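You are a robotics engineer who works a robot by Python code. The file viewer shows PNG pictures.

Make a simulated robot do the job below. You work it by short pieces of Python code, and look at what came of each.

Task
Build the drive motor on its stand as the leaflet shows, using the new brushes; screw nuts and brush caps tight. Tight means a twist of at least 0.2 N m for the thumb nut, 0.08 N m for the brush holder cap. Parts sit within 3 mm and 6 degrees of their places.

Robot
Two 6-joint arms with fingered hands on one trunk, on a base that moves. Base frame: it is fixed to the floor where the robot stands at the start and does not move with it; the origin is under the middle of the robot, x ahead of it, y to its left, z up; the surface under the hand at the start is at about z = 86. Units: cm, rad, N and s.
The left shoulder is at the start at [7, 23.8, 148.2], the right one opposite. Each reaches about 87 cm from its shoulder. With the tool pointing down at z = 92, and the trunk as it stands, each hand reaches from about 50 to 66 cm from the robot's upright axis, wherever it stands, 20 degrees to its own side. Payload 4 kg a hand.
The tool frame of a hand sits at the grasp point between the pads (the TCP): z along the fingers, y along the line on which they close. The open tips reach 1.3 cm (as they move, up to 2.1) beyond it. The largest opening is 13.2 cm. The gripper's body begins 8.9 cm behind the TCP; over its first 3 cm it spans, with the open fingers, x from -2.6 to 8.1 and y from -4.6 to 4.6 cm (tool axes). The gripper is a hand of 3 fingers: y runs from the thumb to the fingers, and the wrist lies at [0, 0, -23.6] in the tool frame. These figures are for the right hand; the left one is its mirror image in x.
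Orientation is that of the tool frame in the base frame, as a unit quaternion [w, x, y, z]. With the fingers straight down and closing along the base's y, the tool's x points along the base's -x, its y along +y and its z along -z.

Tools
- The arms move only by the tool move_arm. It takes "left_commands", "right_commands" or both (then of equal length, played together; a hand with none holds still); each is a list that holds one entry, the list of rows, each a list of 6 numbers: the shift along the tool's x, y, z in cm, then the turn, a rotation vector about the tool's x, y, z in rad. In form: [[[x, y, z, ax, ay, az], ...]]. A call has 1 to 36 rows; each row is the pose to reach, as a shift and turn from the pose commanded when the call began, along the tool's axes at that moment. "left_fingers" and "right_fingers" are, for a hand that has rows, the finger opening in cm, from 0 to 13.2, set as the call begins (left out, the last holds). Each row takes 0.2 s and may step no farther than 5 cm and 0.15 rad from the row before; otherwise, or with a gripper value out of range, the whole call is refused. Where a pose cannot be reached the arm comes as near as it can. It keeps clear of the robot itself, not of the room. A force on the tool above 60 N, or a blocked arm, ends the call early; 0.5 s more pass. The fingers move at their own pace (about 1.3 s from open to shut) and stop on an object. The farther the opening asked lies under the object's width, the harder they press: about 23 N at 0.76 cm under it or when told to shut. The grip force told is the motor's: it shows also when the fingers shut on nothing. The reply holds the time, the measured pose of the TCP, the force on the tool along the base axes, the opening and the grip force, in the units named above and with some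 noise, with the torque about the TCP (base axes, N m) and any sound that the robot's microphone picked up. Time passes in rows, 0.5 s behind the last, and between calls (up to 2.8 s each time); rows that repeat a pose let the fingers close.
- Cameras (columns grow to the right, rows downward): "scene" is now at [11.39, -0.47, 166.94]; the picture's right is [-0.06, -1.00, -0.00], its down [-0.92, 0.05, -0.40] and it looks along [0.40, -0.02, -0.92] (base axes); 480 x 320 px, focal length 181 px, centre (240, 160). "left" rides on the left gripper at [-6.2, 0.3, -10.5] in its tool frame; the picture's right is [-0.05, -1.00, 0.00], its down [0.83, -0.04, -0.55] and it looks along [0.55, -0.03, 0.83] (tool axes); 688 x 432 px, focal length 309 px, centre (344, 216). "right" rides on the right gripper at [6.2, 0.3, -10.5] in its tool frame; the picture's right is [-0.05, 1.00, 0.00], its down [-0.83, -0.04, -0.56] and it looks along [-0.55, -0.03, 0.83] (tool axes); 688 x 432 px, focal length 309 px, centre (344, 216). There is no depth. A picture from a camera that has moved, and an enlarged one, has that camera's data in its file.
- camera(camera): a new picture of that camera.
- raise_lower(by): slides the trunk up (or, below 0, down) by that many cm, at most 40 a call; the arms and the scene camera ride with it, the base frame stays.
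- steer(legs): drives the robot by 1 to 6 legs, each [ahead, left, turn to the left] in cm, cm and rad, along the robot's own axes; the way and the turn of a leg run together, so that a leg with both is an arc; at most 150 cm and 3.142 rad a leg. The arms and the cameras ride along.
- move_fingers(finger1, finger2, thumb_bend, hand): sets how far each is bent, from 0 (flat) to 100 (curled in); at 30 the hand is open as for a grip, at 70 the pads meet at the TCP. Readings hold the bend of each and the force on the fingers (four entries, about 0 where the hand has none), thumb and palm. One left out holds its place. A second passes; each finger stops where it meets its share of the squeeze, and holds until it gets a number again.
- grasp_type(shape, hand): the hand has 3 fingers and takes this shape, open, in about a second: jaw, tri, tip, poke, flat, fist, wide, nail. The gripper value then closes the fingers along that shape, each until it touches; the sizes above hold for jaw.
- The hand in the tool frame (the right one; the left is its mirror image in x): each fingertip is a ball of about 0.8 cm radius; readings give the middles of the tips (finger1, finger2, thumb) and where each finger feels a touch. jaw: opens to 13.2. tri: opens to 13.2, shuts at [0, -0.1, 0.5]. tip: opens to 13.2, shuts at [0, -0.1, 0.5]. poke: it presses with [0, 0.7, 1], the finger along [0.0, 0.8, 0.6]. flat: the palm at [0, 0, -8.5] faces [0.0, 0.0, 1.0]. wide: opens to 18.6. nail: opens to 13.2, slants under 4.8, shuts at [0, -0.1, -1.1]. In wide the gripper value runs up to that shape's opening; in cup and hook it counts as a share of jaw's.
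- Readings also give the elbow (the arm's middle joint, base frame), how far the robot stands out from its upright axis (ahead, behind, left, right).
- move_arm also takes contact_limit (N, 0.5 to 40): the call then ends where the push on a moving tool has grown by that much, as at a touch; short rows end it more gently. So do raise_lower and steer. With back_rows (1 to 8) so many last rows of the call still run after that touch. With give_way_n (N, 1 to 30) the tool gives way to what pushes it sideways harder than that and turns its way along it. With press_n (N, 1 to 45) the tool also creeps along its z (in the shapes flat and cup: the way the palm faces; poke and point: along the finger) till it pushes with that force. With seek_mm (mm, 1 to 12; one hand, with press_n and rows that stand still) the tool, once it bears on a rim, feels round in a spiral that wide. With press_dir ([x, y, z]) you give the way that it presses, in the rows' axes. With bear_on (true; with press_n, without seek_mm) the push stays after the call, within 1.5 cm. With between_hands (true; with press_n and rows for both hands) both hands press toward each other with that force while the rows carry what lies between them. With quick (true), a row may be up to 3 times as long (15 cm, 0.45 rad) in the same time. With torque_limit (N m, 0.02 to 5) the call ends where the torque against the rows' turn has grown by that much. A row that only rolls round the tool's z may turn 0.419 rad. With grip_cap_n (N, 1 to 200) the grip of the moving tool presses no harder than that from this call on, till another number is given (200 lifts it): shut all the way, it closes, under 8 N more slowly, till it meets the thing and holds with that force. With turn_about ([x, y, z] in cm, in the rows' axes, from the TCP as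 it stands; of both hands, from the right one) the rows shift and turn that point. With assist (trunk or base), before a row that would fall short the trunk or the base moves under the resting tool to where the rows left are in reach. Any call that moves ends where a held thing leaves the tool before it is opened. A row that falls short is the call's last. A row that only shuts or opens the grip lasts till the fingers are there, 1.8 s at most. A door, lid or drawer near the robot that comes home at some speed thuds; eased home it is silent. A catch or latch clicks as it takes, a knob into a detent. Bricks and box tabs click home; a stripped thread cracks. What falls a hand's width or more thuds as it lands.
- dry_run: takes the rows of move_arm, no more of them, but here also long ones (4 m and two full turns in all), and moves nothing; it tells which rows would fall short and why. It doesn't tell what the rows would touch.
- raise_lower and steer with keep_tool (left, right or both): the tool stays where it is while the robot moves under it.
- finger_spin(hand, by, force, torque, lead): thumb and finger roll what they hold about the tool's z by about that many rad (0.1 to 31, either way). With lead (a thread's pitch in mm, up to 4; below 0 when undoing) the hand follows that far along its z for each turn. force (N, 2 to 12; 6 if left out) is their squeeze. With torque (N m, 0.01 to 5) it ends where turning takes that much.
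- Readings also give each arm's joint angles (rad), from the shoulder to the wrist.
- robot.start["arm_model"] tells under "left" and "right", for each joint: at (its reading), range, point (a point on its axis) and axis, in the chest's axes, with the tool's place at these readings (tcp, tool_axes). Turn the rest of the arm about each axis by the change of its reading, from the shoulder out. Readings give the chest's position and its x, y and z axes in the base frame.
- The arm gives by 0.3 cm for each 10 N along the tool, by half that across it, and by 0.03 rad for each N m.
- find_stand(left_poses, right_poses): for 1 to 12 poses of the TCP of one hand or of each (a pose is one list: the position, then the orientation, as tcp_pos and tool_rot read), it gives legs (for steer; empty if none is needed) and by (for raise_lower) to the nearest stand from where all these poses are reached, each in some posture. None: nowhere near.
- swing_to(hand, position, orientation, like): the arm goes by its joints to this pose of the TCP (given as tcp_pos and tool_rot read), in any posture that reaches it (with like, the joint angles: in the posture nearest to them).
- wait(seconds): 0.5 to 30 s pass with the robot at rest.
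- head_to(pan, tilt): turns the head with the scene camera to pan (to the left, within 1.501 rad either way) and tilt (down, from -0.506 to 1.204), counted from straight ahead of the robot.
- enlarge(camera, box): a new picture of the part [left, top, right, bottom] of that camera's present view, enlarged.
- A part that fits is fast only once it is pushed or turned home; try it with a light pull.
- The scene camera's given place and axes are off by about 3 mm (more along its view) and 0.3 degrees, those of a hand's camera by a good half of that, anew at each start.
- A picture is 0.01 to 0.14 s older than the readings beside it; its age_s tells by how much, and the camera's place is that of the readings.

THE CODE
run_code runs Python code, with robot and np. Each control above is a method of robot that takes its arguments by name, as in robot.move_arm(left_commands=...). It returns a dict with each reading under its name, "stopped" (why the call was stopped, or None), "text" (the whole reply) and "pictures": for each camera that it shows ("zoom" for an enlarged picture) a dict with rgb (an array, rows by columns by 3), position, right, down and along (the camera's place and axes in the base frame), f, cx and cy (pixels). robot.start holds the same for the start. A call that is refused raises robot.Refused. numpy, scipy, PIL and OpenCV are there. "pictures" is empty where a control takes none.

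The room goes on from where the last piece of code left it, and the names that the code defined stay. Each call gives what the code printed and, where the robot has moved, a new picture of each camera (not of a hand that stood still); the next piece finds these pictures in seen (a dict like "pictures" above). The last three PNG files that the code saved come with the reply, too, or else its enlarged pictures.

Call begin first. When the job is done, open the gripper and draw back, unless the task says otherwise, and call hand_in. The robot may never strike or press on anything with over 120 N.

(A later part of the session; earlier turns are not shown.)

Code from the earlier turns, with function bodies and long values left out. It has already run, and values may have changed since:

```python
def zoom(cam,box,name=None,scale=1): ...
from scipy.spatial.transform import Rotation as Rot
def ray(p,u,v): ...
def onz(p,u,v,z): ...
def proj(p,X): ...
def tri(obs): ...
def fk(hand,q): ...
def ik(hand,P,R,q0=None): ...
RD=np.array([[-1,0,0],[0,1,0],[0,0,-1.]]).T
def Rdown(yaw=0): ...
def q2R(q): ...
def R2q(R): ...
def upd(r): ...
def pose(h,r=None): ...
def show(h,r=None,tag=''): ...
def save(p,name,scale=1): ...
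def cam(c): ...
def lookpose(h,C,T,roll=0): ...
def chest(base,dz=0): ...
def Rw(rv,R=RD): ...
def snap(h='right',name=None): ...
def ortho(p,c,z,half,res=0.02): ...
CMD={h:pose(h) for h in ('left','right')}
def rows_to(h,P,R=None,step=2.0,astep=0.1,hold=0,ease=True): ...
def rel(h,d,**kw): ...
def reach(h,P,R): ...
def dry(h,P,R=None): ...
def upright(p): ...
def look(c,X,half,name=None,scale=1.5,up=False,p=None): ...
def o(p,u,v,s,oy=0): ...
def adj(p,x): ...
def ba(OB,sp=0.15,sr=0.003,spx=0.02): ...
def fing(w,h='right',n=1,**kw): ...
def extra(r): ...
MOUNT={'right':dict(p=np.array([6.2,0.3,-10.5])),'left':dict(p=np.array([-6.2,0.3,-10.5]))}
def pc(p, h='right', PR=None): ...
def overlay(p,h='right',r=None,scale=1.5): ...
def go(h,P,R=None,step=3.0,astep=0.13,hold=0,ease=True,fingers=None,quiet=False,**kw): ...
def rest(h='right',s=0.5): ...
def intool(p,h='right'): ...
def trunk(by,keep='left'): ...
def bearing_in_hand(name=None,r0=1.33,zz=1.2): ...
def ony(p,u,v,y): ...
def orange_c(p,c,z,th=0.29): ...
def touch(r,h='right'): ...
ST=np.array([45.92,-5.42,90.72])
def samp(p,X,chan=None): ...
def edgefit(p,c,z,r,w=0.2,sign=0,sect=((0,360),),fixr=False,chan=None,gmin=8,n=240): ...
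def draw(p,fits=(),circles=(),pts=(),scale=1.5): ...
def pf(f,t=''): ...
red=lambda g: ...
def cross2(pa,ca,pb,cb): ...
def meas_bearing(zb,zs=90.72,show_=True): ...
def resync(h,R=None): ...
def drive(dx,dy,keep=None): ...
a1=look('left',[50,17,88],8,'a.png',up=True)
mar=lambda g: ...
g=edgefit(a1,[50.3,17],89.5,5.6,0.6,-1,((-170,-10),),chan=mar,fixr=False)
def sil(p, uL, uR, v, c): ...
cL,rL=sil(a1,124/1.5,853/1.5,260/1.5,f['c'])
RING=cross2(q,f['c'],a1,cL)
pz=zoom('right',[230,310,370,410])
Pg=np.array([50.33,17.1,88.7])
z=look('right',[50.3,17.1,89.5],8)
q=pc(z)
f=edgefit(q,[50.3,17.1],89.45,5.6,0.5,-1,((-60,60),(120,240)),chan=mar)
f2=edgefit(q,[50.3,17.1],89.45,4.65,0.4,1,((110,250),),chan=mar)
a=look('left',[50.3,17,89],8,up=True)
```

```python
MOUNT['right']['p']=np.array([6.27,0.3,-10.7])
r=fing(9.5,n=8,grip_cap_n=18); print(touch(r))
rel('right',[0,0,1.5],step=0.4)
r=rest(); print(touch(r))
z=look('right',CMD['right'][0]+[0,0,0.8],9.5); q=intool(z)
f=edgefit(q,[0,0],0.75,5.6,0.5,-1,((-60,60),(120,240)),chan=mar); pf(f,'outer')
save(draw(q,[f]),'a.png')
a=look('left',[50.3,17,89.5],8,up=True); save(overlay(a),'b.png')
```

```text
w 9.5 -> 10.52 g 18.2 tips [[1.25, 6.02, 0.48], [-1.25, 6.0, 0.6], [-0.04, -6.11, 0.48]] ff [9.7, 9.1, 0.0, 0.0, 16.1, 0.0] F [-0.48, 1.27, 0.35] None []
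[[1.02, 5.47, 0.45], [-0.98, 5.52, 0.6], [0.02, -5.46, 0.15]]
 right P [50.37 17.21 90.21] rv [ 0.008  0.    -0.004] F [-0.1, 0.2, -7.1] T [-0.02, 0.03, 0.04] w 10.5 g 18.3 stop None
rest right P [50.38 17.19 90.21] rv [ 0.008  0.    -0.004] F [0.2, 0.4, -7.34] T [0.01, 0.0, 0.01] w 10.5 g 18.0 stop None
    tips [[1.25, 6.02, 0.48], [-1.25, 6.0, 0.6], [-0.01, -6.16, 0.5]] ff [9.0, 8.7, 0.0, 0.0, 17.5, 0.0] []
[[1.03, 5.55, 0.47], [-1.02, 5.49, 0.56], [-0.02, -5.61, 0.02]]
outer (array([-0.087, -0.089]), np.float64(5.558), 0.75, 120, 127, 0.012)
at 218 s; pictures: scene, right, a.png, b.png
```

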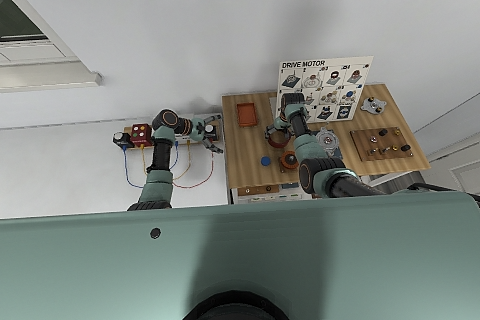

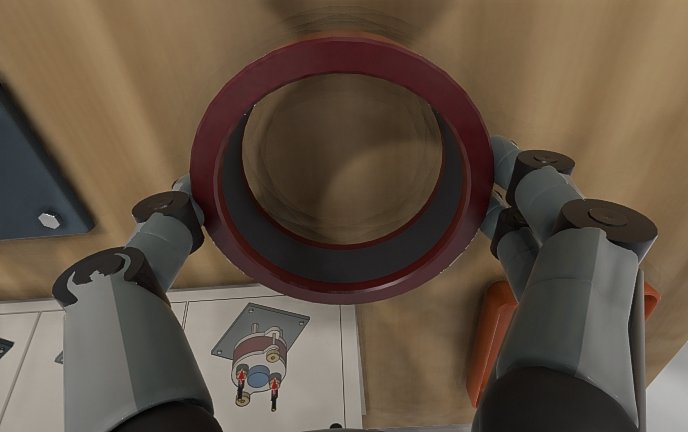

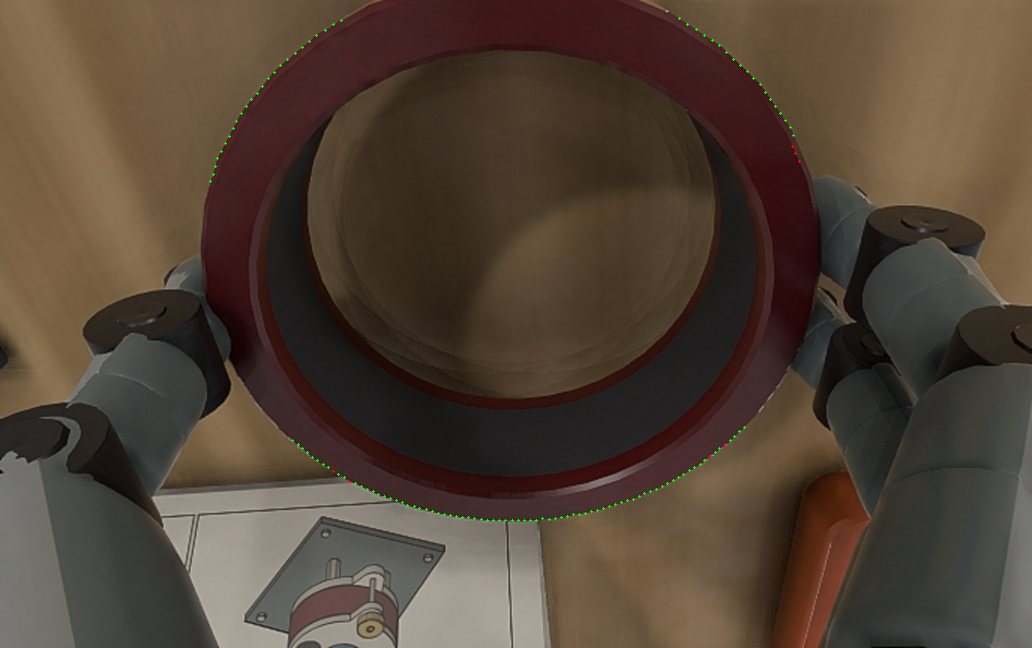

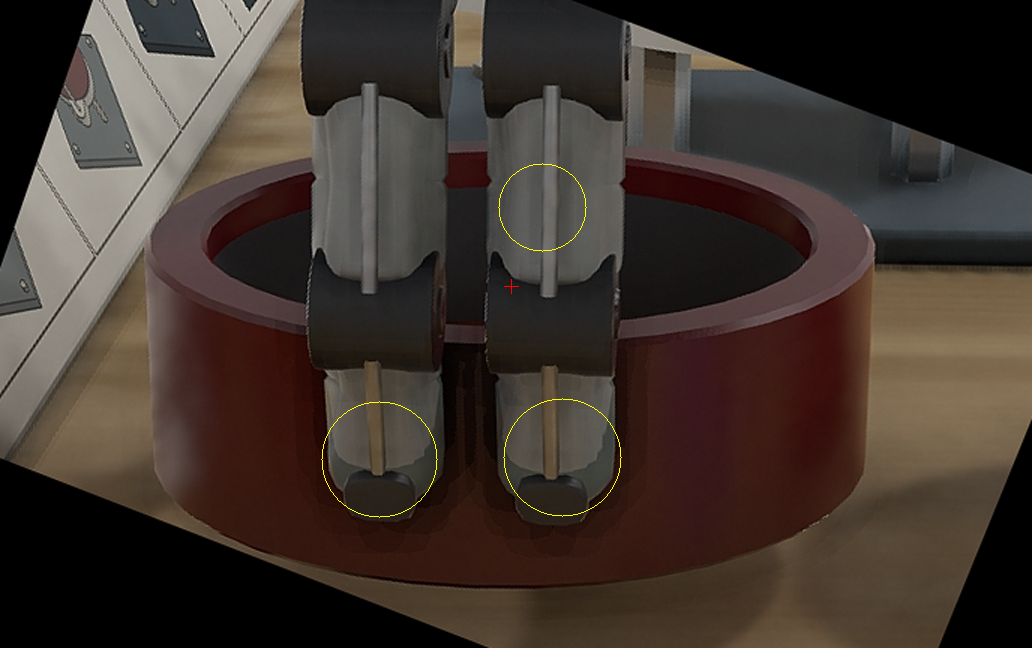

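```python
r=fing(9.5,n=3,grip_cap_n=24)
go('right',[50.3,17.1,101.5],Rdown(0),step=1.5)
go('right',[46.2,17.1,101.5],Rdown(0),step=1.5)
drive(0,-22.3)
rest()
z=look('right',CMD['right'][0]+[0,0,0.8],9.5); q=intool(z)
f=edgefit(q,[0,0],0.75,5.6,0.5,-1,((-60,60),(120,240)),chan=mar); pf(f,'outer')
a=look('left',[46,-5.4,96],12,'a.png',up=True)
```

```text
w 9.5 -> 10.38 g 22.9 tips [[1.2, 5.87, 0.51], [-1.25, 5.91, 0.55], [-0.01, -6.16, 0.5]] ff [11.0, 10.4, 0.0, 0.0, 21.2, 0.1] F [0.05, 0.12, -7.76] None []
 right P [ 50.26  17.05 101.26] rv [ 0.008  0.    -0.004] F [-0.1, 0.3, -6.9] T [-0.02, -0.03, 0.0] w 10.38 g 23.1 stop None
 right P [ 46.34  17.27 101.47] rv [ 0.008 -0.002 -0.004] F [0.1, -0.8, -6.8] T [-0.02, -0.03, -0.01] w 10.38 g 22.7 stop None
base [-5.64, 17.5, -0.001] [-5.5, 17.6, 147.75] []
resync left [47.065 22.975 99.779] was [46.894 45.322 99.88 ] tcp-cam [0.051 0.071 0.043] rot err [-0.001 -0.001  0.004]
resync right [ 46.258  -5.082 101.362] was [ 46.2  17.1 101.5] tcp-cam [-0.015  0.023  0.257] rot err [ 0.006  0.004 -0.006]
rest right P [ 46.25  -5.07 101.49] rv [ 0.006  0.004 -0.006] F [0.2, -0.17, -7.41] T [0.03, 0.01, 0.03] w 10.38 g 23.0 stop None
    tips [[1.2, 5.87, 0.51], [-1.25, 5.91, 0.55], [0.05, -6.23, 0.39]] ff [11.4, 10.8, 0.1, 0.1, 21.7, 0.0] []
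outer (array([-0.066, -0.204]), np.float64(5.55), 0.75, 93, 121, 0.013)
at 227 s; pictures: scene, right, left, a.png
```

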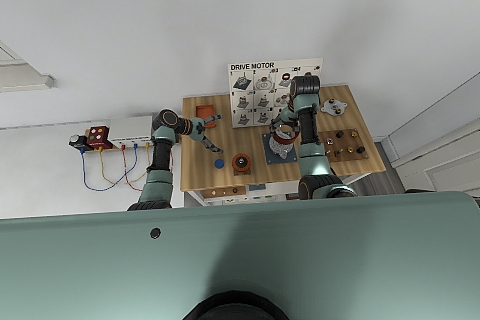

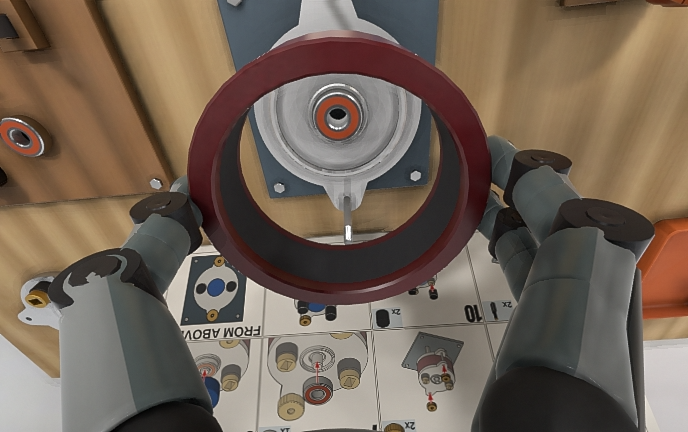

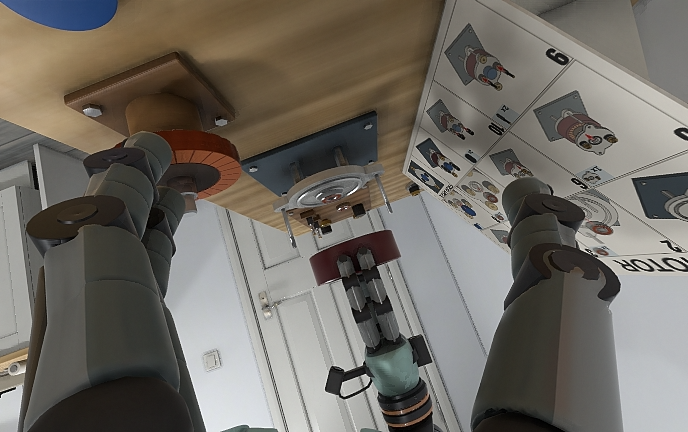

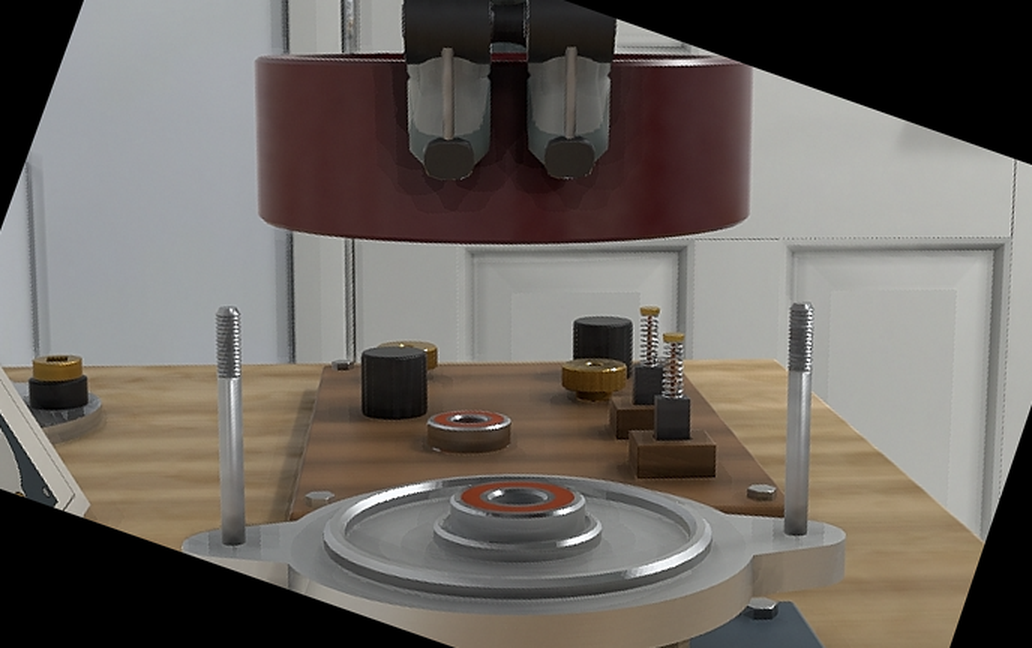

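```python
def meas_ring(name=None):
    P=CMD['right'][0]
    z=look('right',P+[-0.5,0,-1],10); q=pc(z)
    b=edgefit(q,ST,91.8,1.35,0.5,-1,chan=red); pf(b,'bearing')
    f=edgefit(q,P,P[2]+0.7,5.58,0.4,-1,((-60,60),(110,250)),chan=mar); pf(f,'ring')
    if name: save(draw(q,[b,f]),name)
    return q,b,f
q,b,f=meas_ring()
d=b['c']-f['c']; print(d)
rel('right',[d[0],d[1],-3.5],step=1)
q,b,f=meas_ring(); d=b['c']-f['c']; print(d)
r=rel('right',[0,0,94.3-CMD['right'][0][2]],step=0.4,ease=False,contact_limit=4)
q,b,f=meas_ring('b.png'); d=b['c']-f['c']; print(d)
a=look('left',[46,-5.4,92.5],8.5,'a.png',up=True)
```

```text
bearing (array([45.881, -5.499]), np.float64(1.355), 91.8, 240, 240, 0.011)
ring (array([46.21 , -5.261]), np.float64(5.591), np.float64(102.0616447638152), 126, 167, 0.013)
[-0.329 -0.238]
 right P [45.95 -5.3  98.05] rv [ 0.006  0.004 -0.006] F [-0.7, 0.4, -6.6] T [-0.02, 0.04, 0.02] w 10.38 g 23.2 stop None
bearing (array([45.882, -5.56 ]), np.float64(1.337), 91.8, 240, 240, 0.008)
ring (array([45.88 , -5.509]), np.float64(5.586), np.float64(98.5616447638152), 128, 173, 0.015)
[ 0.003 -0.051]
 right P [45.78 -5.31 94.32] rv [ 0.006  0.004 -0.006] F [0.2, 0.3, -7.9] T [0.01, 0.0, 0.01] w 10.38 g 23.3 stop None
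bearing (array([45.934, -5.46 ]), np.float64(1.345), 91.8, 240, 240, 0.007)
ring (array([45.88 , -5.507]), np.float64(5.591), np.float64(95.0), 136, 174, 0.014)
[0.054 0.047]
at 231 s; pictures: scene, right, b.png, a.png
```

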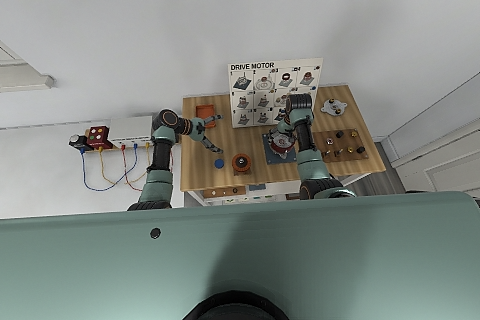

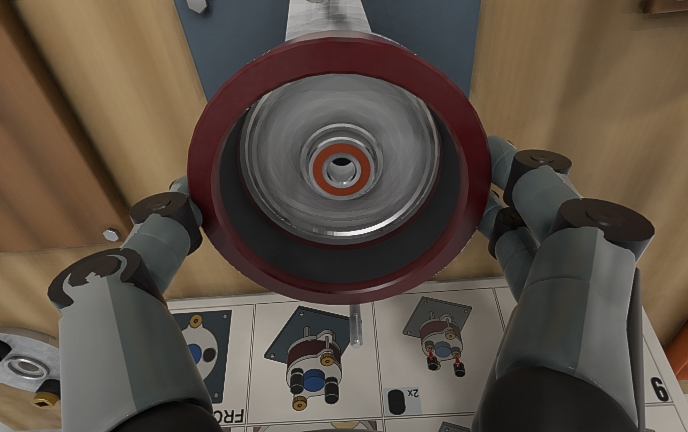

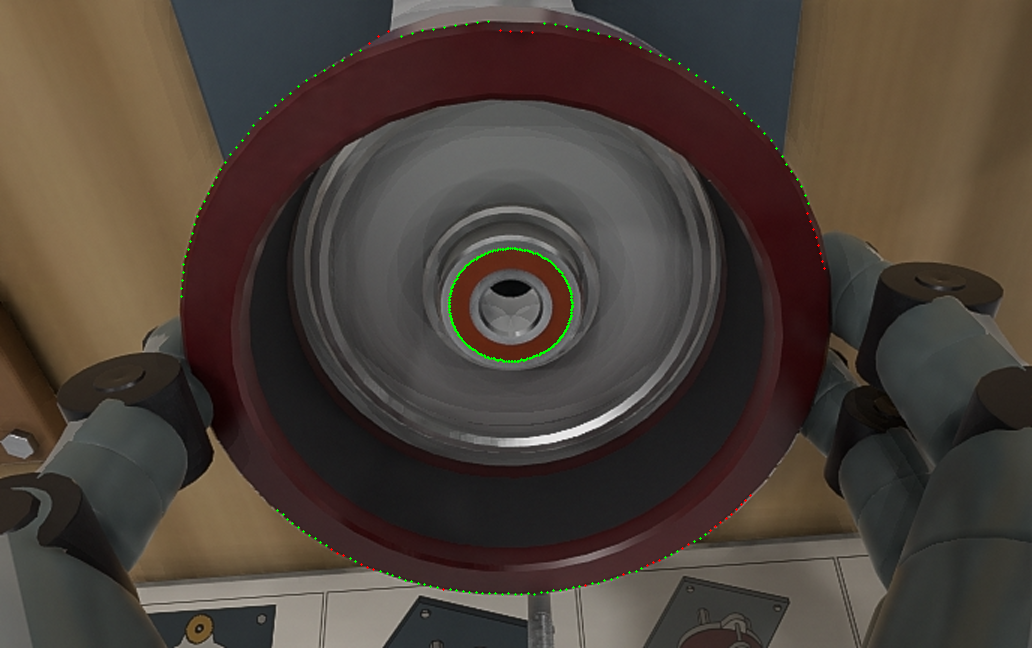

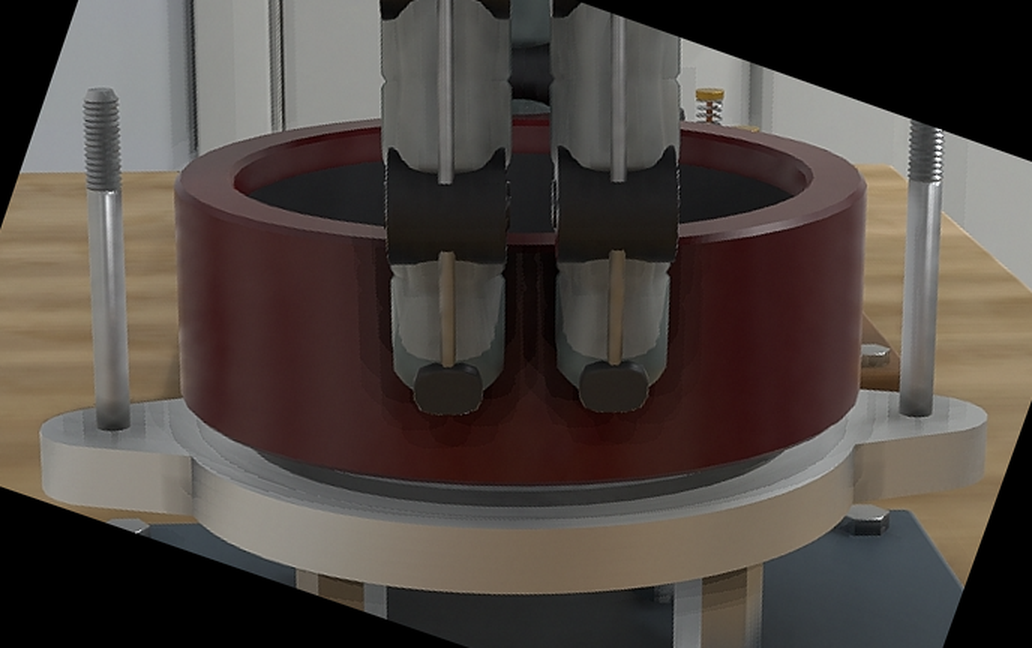

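```python
rel('right',[0.09,0.045,0],step=0.5)
r=rel('right',[0,0,-1.4],step=0.06,ease=False,contact_limit=8)
r=rest()
q,b,f=meas_ring('b.png'); d=b['c']-f['c']; print(d)
a=look('left',[46,-5.4,92.5],8.5,'a.png',up=True)
```

```text
right P [45.79 -5.3  94.35] rv [ 0.006  0.004 -0.006] F [-0.1, 0.4, -7.4] T [0.0, 0.0, -0.01] w 10.38 g 23.1 stop None
 right P [45.91 -5.19 93.77] rv [ 0.008  0.004 -0.006] F [0.6, -0.5, -5.3] T [0.12, 0.03, -0.01] w 10.37 g 23.1 stop stopped in row 20 (right hand): the force on the tool changed by as much as was asked; the commanded pose now lies on the row's line, as far along as the tool got
rest right P [45.91 -5.2  93.77] rv [ 0.01   0.004 -0.006] F [0.06, 0.04, -4.74] T [0.12, -0.03, 0.0] w 10.37 g 23.0 stop None
    tips [[1.16, 5.9, 0.63], [-1.25, 5.91, 0.55], [0.04, -6.33, 0.38]] ff [11.2, 10.8, 0.0, 0.0, 21.5, 0.1] []
bearing (array([46.075, -5.486]), np.float64(1.357), 91.8, 240, 240, 0.007)
ring (array([45.981, -5.474]), np.float64(5.601), np.float64(94.47), 147, 174, 0.015)
[ 0.094 -0.013]
at 236 s; pictures: scene, right, b.png, a.png
```

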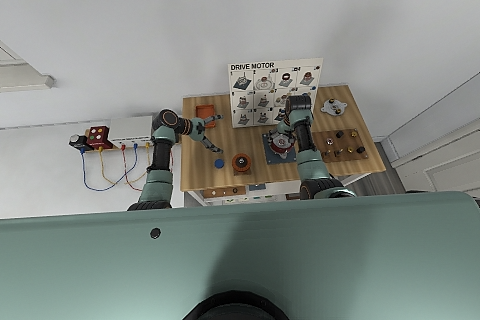

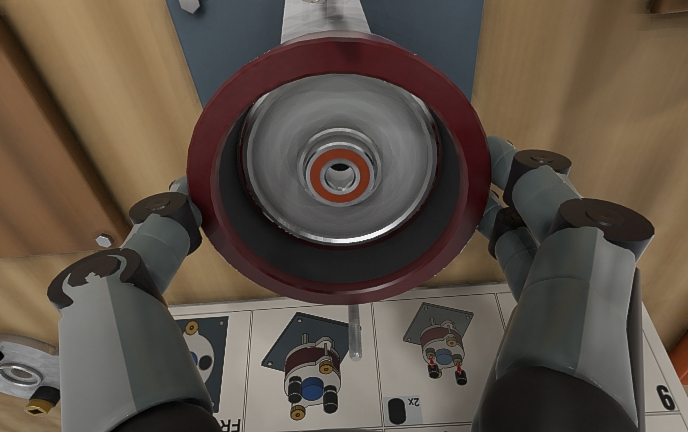

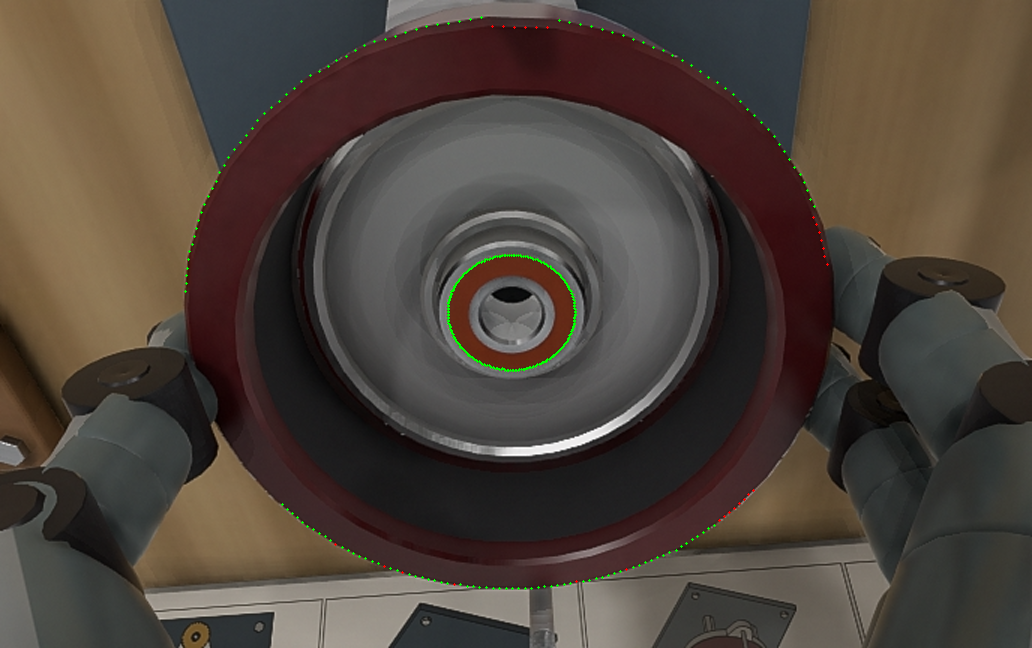

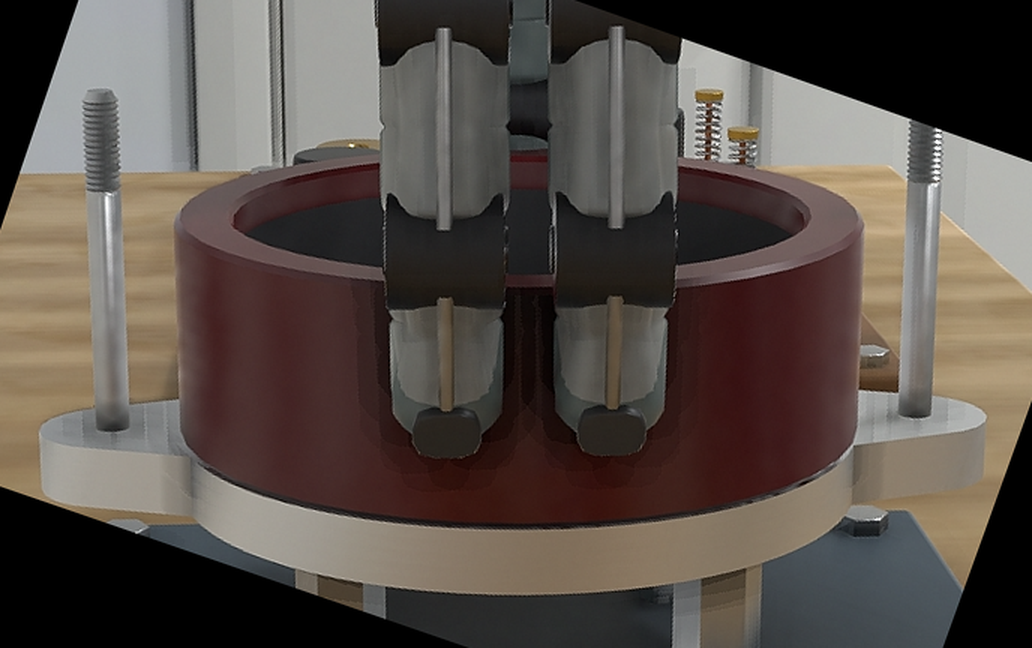

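```python
for i in range(3):
    r=rel('right',[0,0,-0.15],step=0.1,hold=2)
    if r['right_mean force'][2]>3: break
a=look('left',[46,-5.4,92.5],8.5,'a.png',up=True)
r=fing(12.8,n=6)
rel('right',[0,0,6],step=1.5); resync('right')
a=look('left',[46,-5.4,92.5],8.5,'b.png',up=True)
z=look('right',ST+[0,0,2],9); q=pc(z)
b=edgefit(q,ST,91.8,1.35,0.5,-1,chan=red); pf(b,'bearing')
f=edgefit(q,ST,94.3,5.58,0.4,-1,chan=mar); pf(f,'ring')
save(draw(q,[b,f]),'c.png')
```

```text
right P [45.92 -5.2  93.74] rv [ 0.008  0.002 -0.006] F [-1.28, 0.38, -1.13] T [0.11, -0.03, 0.03] w 10.37 g 22.5 stop None
 right P [45.92 -5.2  93.73] rv [ 0.008  0.002 -0.006] F [-0.92, -0.12, 2.11] T [0.11, 0.0, -0.03] w 10.32 g 22.8 stop None
 right P [45.8  -5.24 93.69] rv [ 0.008  0.004 -0.006] F [-2.29, 0.09, 5.42] T [0.08, 0.02, 0.0] w 10.34 g 22.9 stop None
  w 12.8 -> 12.84 g 0.0 tips [[1.24, 7.18, 0.56], [-1.15, 7.23, 0.64], [-0.02, -7.48, 0.39]] ff [0.0, 0.0, 0.0, 0.0, 0.1, 0.0] F [0.1, 0.19, -0.74] None []
 right P [45.82 -5.21 99.27] rv [ 0.01   0.006 -0.006] F [0.1, 0.9, 0.2] T [-0.01, 0.04, 0.0] w 12.84 g 0.0 stop None
resync right [45.822 -5.24  99.165] was [46.019 -5.275 99.32 ] tcp-cam [-0.004  0.04   0.17 ] rot err [ 0.01   0.006 -0.006]
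bearing (array([45.821, -5.488]), np.float64(1.347), 91.8, 240, 240, 0.004)
ring (array([45.765, -5.503]), np.float64(5.604), 94.3, 179, 197, 0.014)
at 244 s; pictures: scene, right, a.png, b.png, c.png
```

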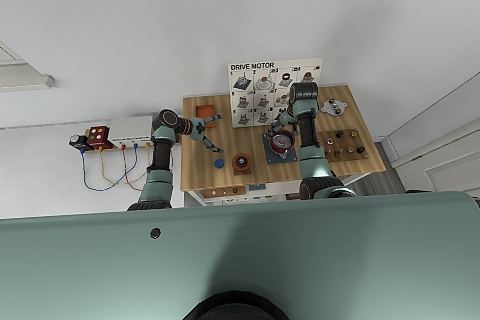

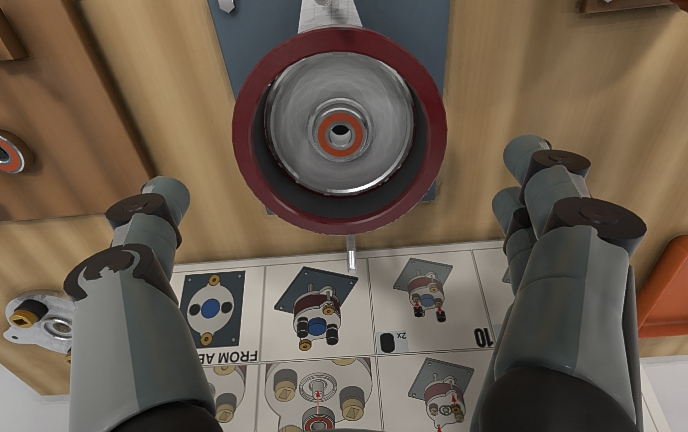

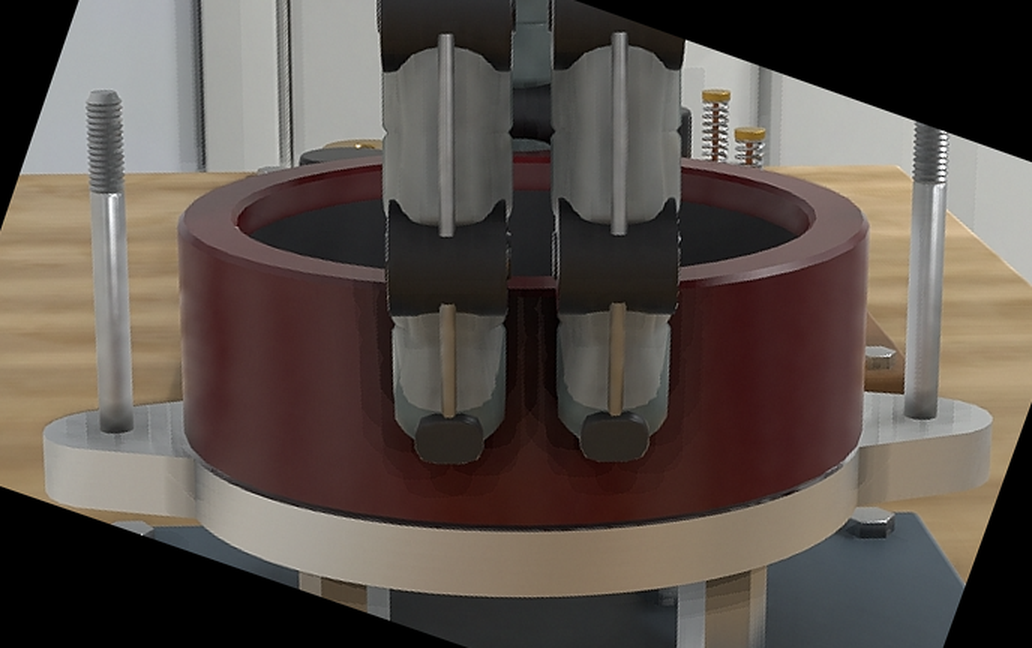

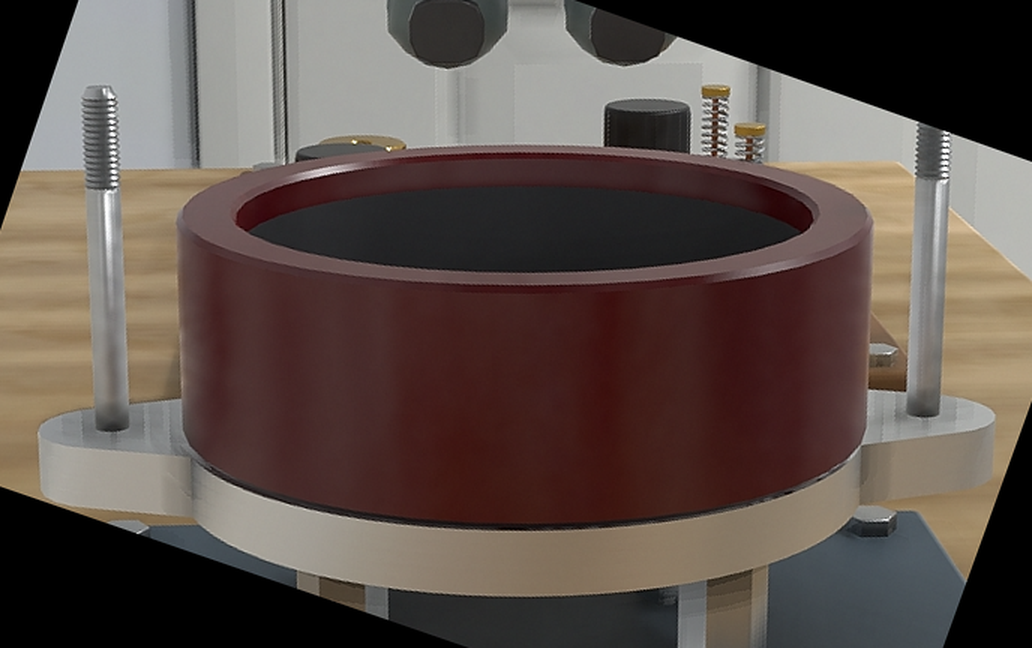

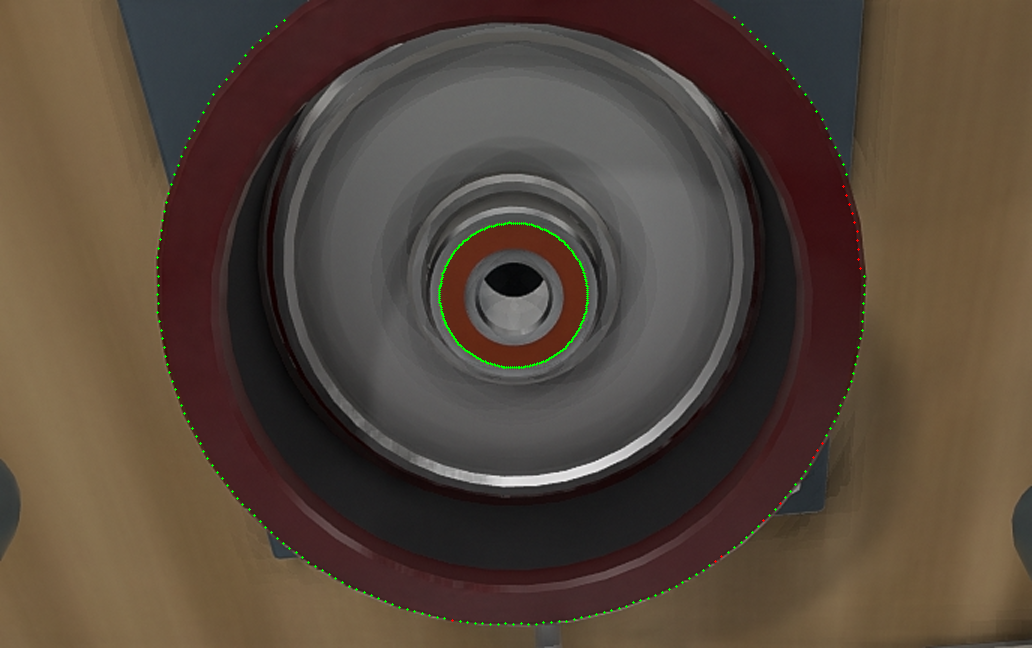

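```python
def camR(p,h): return np.array([p['right'],p['down'],p['along']]).T@MOUNT[h]['R'].T
def resync(h,R=None,rot=False):
    upd(robot.wait(seconds=0.5)); P,Rm=pose(h); p=cam(h)
    Rc=camR(p,h); Ravg=Rot.from_matrix(np.array([Rm,Rc])).mean().as_matrix()
    R=(Ravg if rot else CMD[h][1]) if R is None else R
    nom=np.array([6.2 if h=='right' else -6.2,0.3,-10.5])
    Pc=p['position']-Ravg@nom
    old=CMD[h][0]
    CMD[h]=((P+Pc)/2,R); print('resync',h,CMD[h][0],'was',old,'tcp-cam',P-Pc,'rot err',Rot.from_matrix(Rm@R.T).as_rotvec(),Rot.from_matrix(Rc@R.T).as_rotvec())
resync('right',Rw([0.007,0.004,-0.005]))
go('right',[44,-5.5,102],RD,step=2)
drive(0,22)
go('right',[37.5,14.5,101],RD,step=2)
upd(robot.grasp_type(shape='nail',hand='right')); fing(4.0,n=6)
z=look('right',[36.5,14,93],7,'a.png')
a2=look('left',[36.6,14.2,93.5],6,'b.png',up=True)
```

```text
resync right [45.795 -5.242 99.267] was [45.822 -5.24  99.165] tcp-cam [ 0.069  0.044 -0.033] rot err [ 0.003  0.002 -0.001] [ 0.003  0.001 -0.002]
 right P [ 44.07  -5.32 101.87] rv [ 0.002 -0.006 -0.006] F [-1.3, -1.3, -0.1] T [-0.01, -0.01, 0.0] w 12.84 g 0.1 stop None
base [-5.99, 39.65, -0.003] [-5.59, 39.39, 147.76] []
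resync left [47.04  44.814 99.855] was [47.065 22.975 99.779] tcp-cam [ 0.24  -0.028 -0.09 ] rot err [-0.001  0.     0.   ] [-0.003 -0.001  0.003]
resync right [ 44.118  16.333 101.906] was [ 44.   -5.5 102. ] tcp-cam [0.004 0.053 0.047] rot err [ 0.    -0.004 -0.006] [-0.    -0.003 -0.008]
 right P [ 37.42  14.57 101.02] rv [ 0.    -0.004 -0.006] F [0.4, -0.4, 0.4] T [0.0, -0.04, 0.01] w 12.84 g 0.1 stop None
  w 4.0 -> 3.92 g 0.1 tips [[1.22, 2.85, -0.94], [-1.22, 2.8, -1.02], [0.01, -2.94, -1.21]] ff [0.0, 0.1, 0.0, 0.0, 0.0, 0.0] F [0.06, 0.02, -0.18] None []
at 256 s; pictures: scene, right, left, a.png, b.png
```

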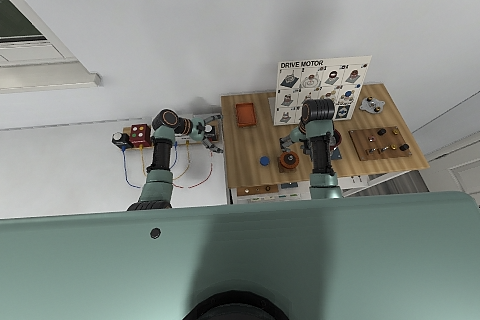

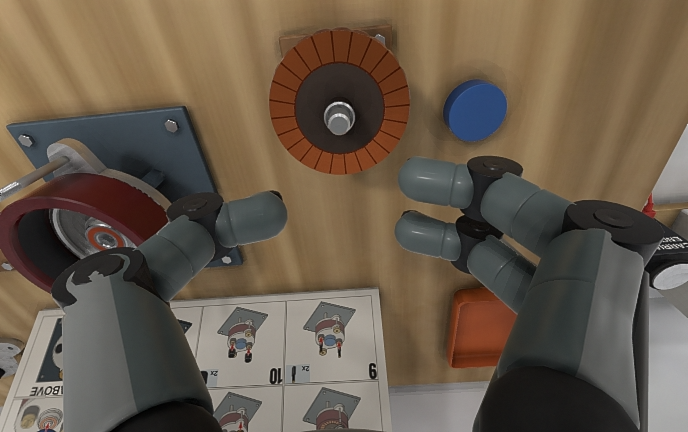

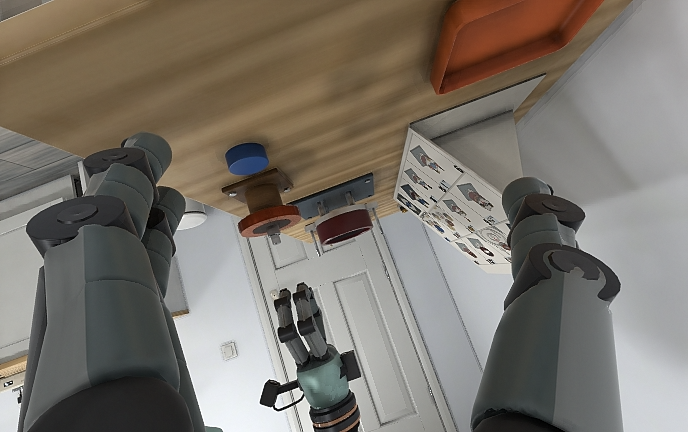

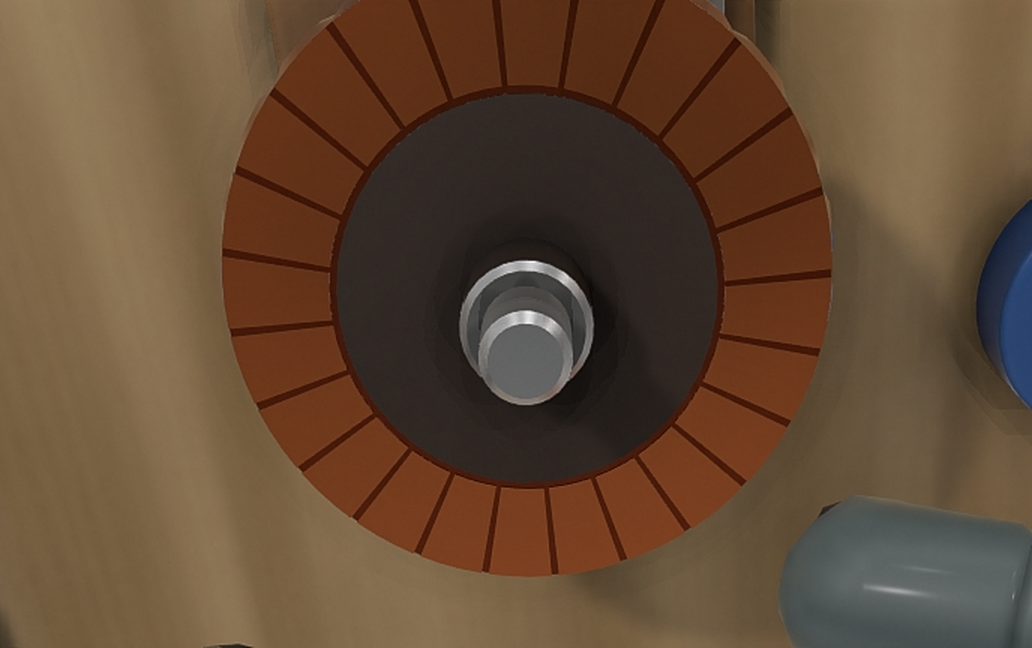

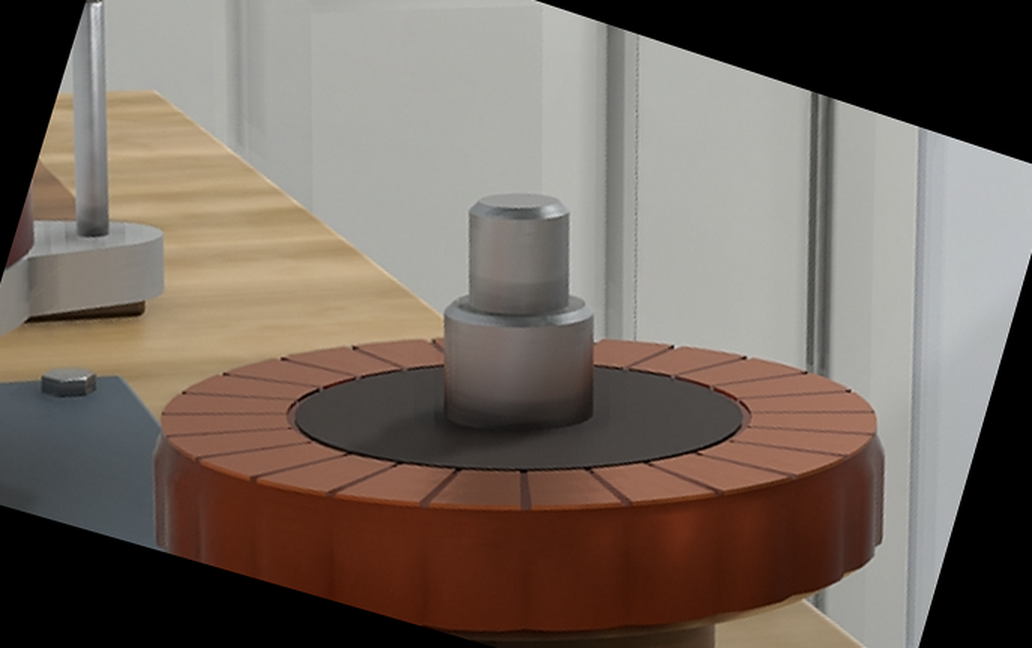

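```python
q=pc(z)
c0=onz(q,527/1.5,290/1.5,92)
f=edgefit(q,c0,92.0,4.15,0.4,-1,((-110,110),),chan=red); pf(f,'disc')
g=edgefit(q,c0,92.0,2.6,0.3,1,chan=red); pf(g,'core')
cL,rL=sil(a2,444/1.5,594/1.5,370/1.5,g['c']); print('collar',cL,rL); print('shaft',sil(a2,469/1.5,570/1.5,250/1.5,g['c']),'disc',sil(a2,154/1.5,886/1.5,480/1.5,g['c']),'top',sil(a2,162/1.5,878/1.5,420/1.5,g['c']))
ROT=cross2(q,g['c'],a2,cL); print(ROT)
def onfront(p,u,v,c,r):
    o_,d=ray(p,u,v); D=np.linalg.norm(np.array(c[:2])-o_[:2])-r
    return (o_+d*D/np.linalg.norm(d[:2]))[2]
print('shaft top',onfront(a2,519/1.5,201/1.5,ROT,0),'collar cyl top',onfront(a2,519/1.5,327/1.5,ROT,rL),'collar bottom',onfront(a2,519/1.5,429/1.5,ROT,rL),'disc top',onfront(a2,519/1.5,509/1.5,ROT,4.15),'disc bottom',onfront(a2,519/1.5,632/1.5,ROT,4.25))
```

```text
disc (array([36.525, 14.248]), np.float64(4.364), 92.0, 147, 147, 0.008)
core (array([36.531, 14.248]), np.float64(2.741), 92.0, 240, 240, 0.005)
collar [36.553 14.242] 0.9043993558377421
shaft (array([36.547, 14.244]), np.float64(0.6047981173927452)) disc (array([36.541, 14.245]), np.float64(4.420074974271525)) top (array([36.541, 14.245]), np.float64(4.309380178177557))
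[36.553 14.245]
shaft top 95.03239447987694 collar cyl top 93.68875492484136 collar bottom 92.45184825068378 disc top 92.34354207763428 disc bottom 90.96423622105367
at 256 s; pictures: none, as the robot has not moved
```

```python
fing(3.0,n=4)
go('right',[36.48,14.3,96],RD,step=1.5)
def core(name=None,zz=92.3,c=None,r0=2.705):
    P=CMD['right'][0]; c=P if c is None else c
    z=look('right',[c[0],c[1],zz],5.5); q=pc(z)
    g=edgefit(q,c,zz,2.7,0.35,1,((-50,50),(130,230)),chan=red); pf(g,'core')
    k=r0/g['r']; o_=q['position']; X=o_+(np.r_[g['c'],zz]-o_)*k
    if name: save(draw(q,[g]),name)
    print('   scaled',X,'rel',X-P); return X
X=core()
go('right',[X[0],X[1]+0.1,93.2],RD,step=1)
X=core()
go('right',[X[0],X[1]+0.1,92.9],RD,step=1)
r=rel('right',[0,0,-1.3],step=0.07,ease=False,contact_limit=2.5)
r=rest(); print(touch(r))
X=core('a.png')
a=look('left',[36.6,14.2,93.5],6,up=True); save(overlay(a),'b.png')
```

```text
w 3.0 -> 2.94 g 0.0 tips [[1.19, 2.29, -1.11], [-1.18, 2.29, -1.04], [0.0, -2.37, -1.18]] ff [0.0, 0.0, 0.0, 0.0, 0.1, 0.0] F [0.16, 0.0, -0.09] None []
 right P [36.55 14.26 96.02] rv [ 0.    -0.004 -0.006] F [-0.7, -0.3, -0.6] T [0.0, -0.01, -0.03] w 2.94 g 0.1 stop None
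core (array([36.426, 14.239]), np.float64(2.707), 92.3, 107, 134, 0.006)
   scaled [36.421 14.24  92.311] rel [-0.059 -0.06  -3.689]
 right P [36.54 14.38 93.29] rv [ 0.    -0.004 -0.006] F [0.0, 0.4, -0.3] T [-0.01, 0.03, 0.0] w 2.94 g 0.0 stop None
core (array([36.469, 14.16 ]), np.float64(2.731), 92.3, 117, 131, 0.005)
   scaled [36.41  14.164 92.408] rel [-0.011 -0.176 -0.792]
 right P [36.54 14.38 92.9 ] rv [ 0.    -0.004 -0.006] F [0.0, 0.2, -0.3] T [0.0, -0.01, 0.0] w 2.94 g 0.1 stop None
 right P [36.47 14.36 92.07] rv [ 0.002 -0.004 -0.008] F [0.3, -0.6, 0.8] T [0.05, 0.03, -0.01] w 2.96 g 0.1 stop stopped in row 16 (right hand): the force on the tool changed by as much as was asked; the commanded pose now lies on the row's line, as far along as the tool got
rest right P [36.47 14.36 92.07] rv [ 0.002 -0.004 -0.008] F [0.29, -0.53, 1.0] T [0.03, 0.01, 0.03] w 2.96 g 0.1 stop None
    tips [[1.19, 2.29, -1.11], [-1.18, 2.29, -1.04], [0.0, -2.37, -1.18]] ff [0.7, 0.1, 0.0, 0.0, 0.0, 0.0] []
[[1.24, 1.82, -0.31], None, None]
core (array([36.456, 14.152]), np.float64(2.718), 92.3, 121, 128, 0.006)
   scaled [36.424 14.154 92.352] rel [ 0.014 -0.11   0.282]
at 265 s; pictures: scene, right, a.png, b.png
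```

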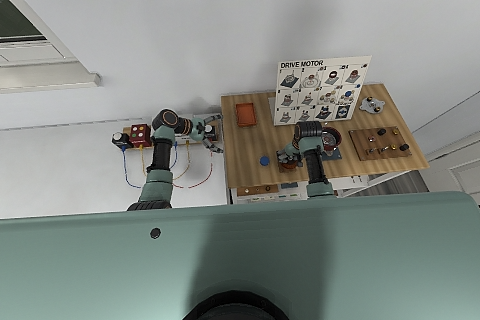

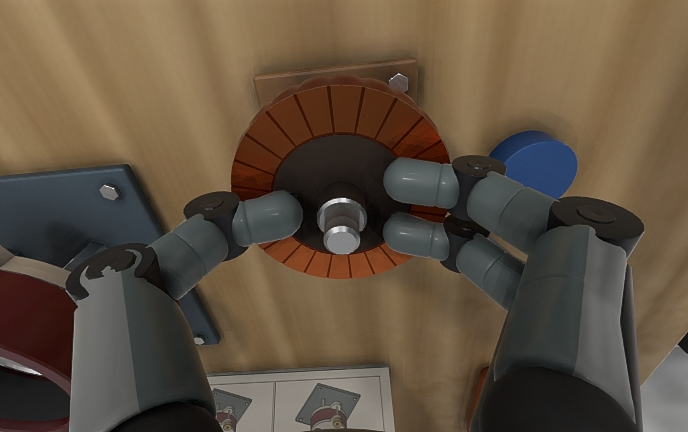

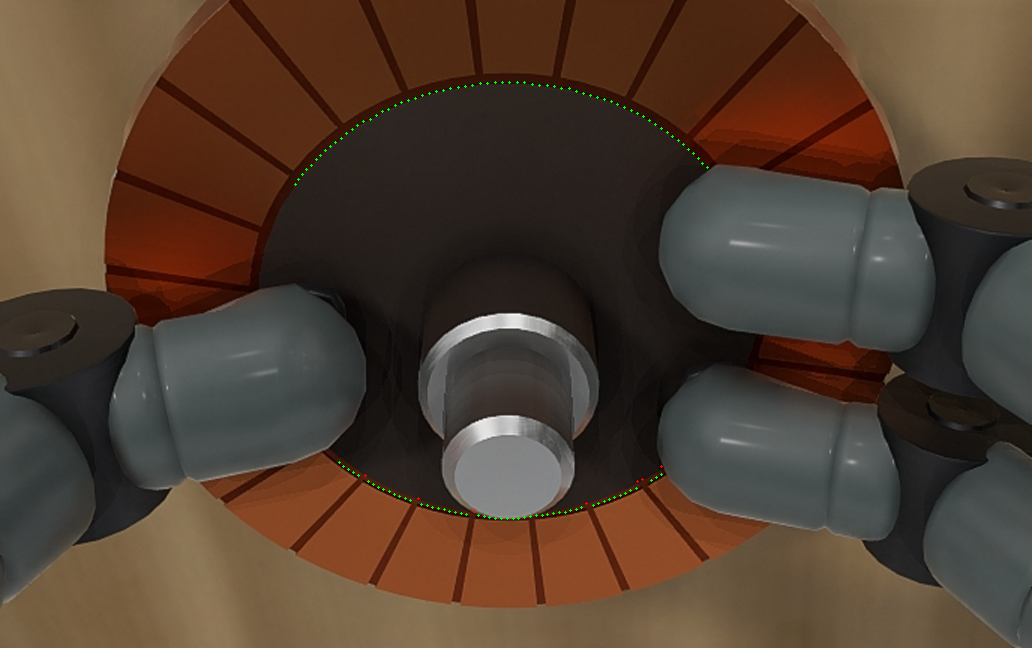

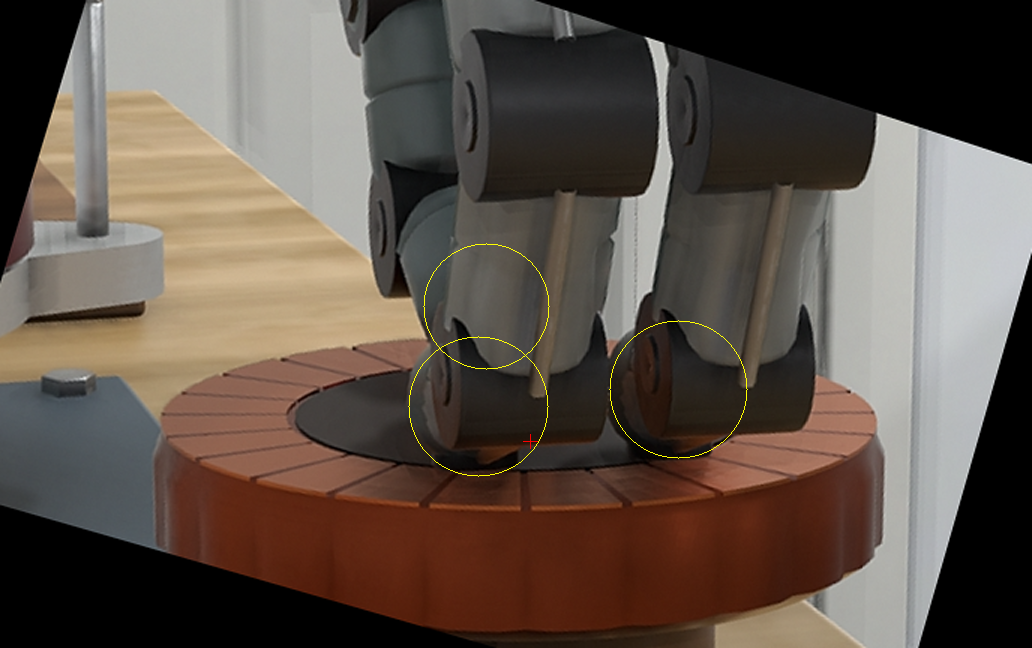

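```python
rel('right',[0,-0.13,0.08],step=0.5)
r=fing(0,n=8,grip_cap_n=15); print(touch(r))
X=core('a.png')
r=rel('right',[0,0,1.0],step=0.2,ease=False)
r=rest(); print(touch(r))
X=core('b.png',zz=93.3)
a=look('left',[36.6,14.2,93],7,up=True); save(overlay(a),'c.png')
```

```text
right P [36.45 14.32 92.17] rv [ 0.002 -0.004 -0.008] F [0.4, 0.6, 0.9] T [0.0, 0.01, 0.05] w 2.96 g 0.0 stop None
  w 0 -> 0.74 g 10.8 tips [[1.17, 1.0, -1.11], [-1.14, 1.32, -1.02], [0.01, -1.52, -1.19]] ff [5.1, 7.0, 0.0, 0.0, 8.6, 0.1] F [-0.22, 0.98, 0.39] None []
[[0.74, 0.49, -0.5], [-0.67, 0.82, -0.38], [-0.14, -0.85, -1.16]]
core (array([36.508, 14.113]), np.float64(2.726), 92.3, 93, 114, 0.009)
   scaled [36.46  14.116 92.381] rel [ 0.049 -0.018  0.231]
 right P [36.49 14.33 93.14] rv [ 0.004 -0.004 -0.008] F [0.5, 2.2, -6.0] T [0.08, 0.0, 0.02] w 0.59 g 15.4 stop None
rest right P [36.51 14.33 93.14] rv [ 0.004 -0.004 -0.008] F [-0.24, 1.54, -5.13] T [0.08, 0.02, 0.0] w 0.59 g 15.5 stop None
    tips [[1.25, 0.91, -0.99], [-1.16, 1.27, -0.91], [0.0, -1.41, -1.23]] ff [7.6, 9.6, 0.0, 0.0, 12.1, 0.0] []
[[0.69, 0.35, -0.48], [-0.77, 0.7, -0.33], [-0.09, -0.82, -1.13]]
core (array([36.467, 14.103]), np.float64(2.708), 93.3, 92, 114, 0.01)
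   scaled [36.461 14.103 93.311] rel [ 0.05  -0.031  0.161]
at 270 s; pictures: scene, right, a.png, b.png, c.png
```

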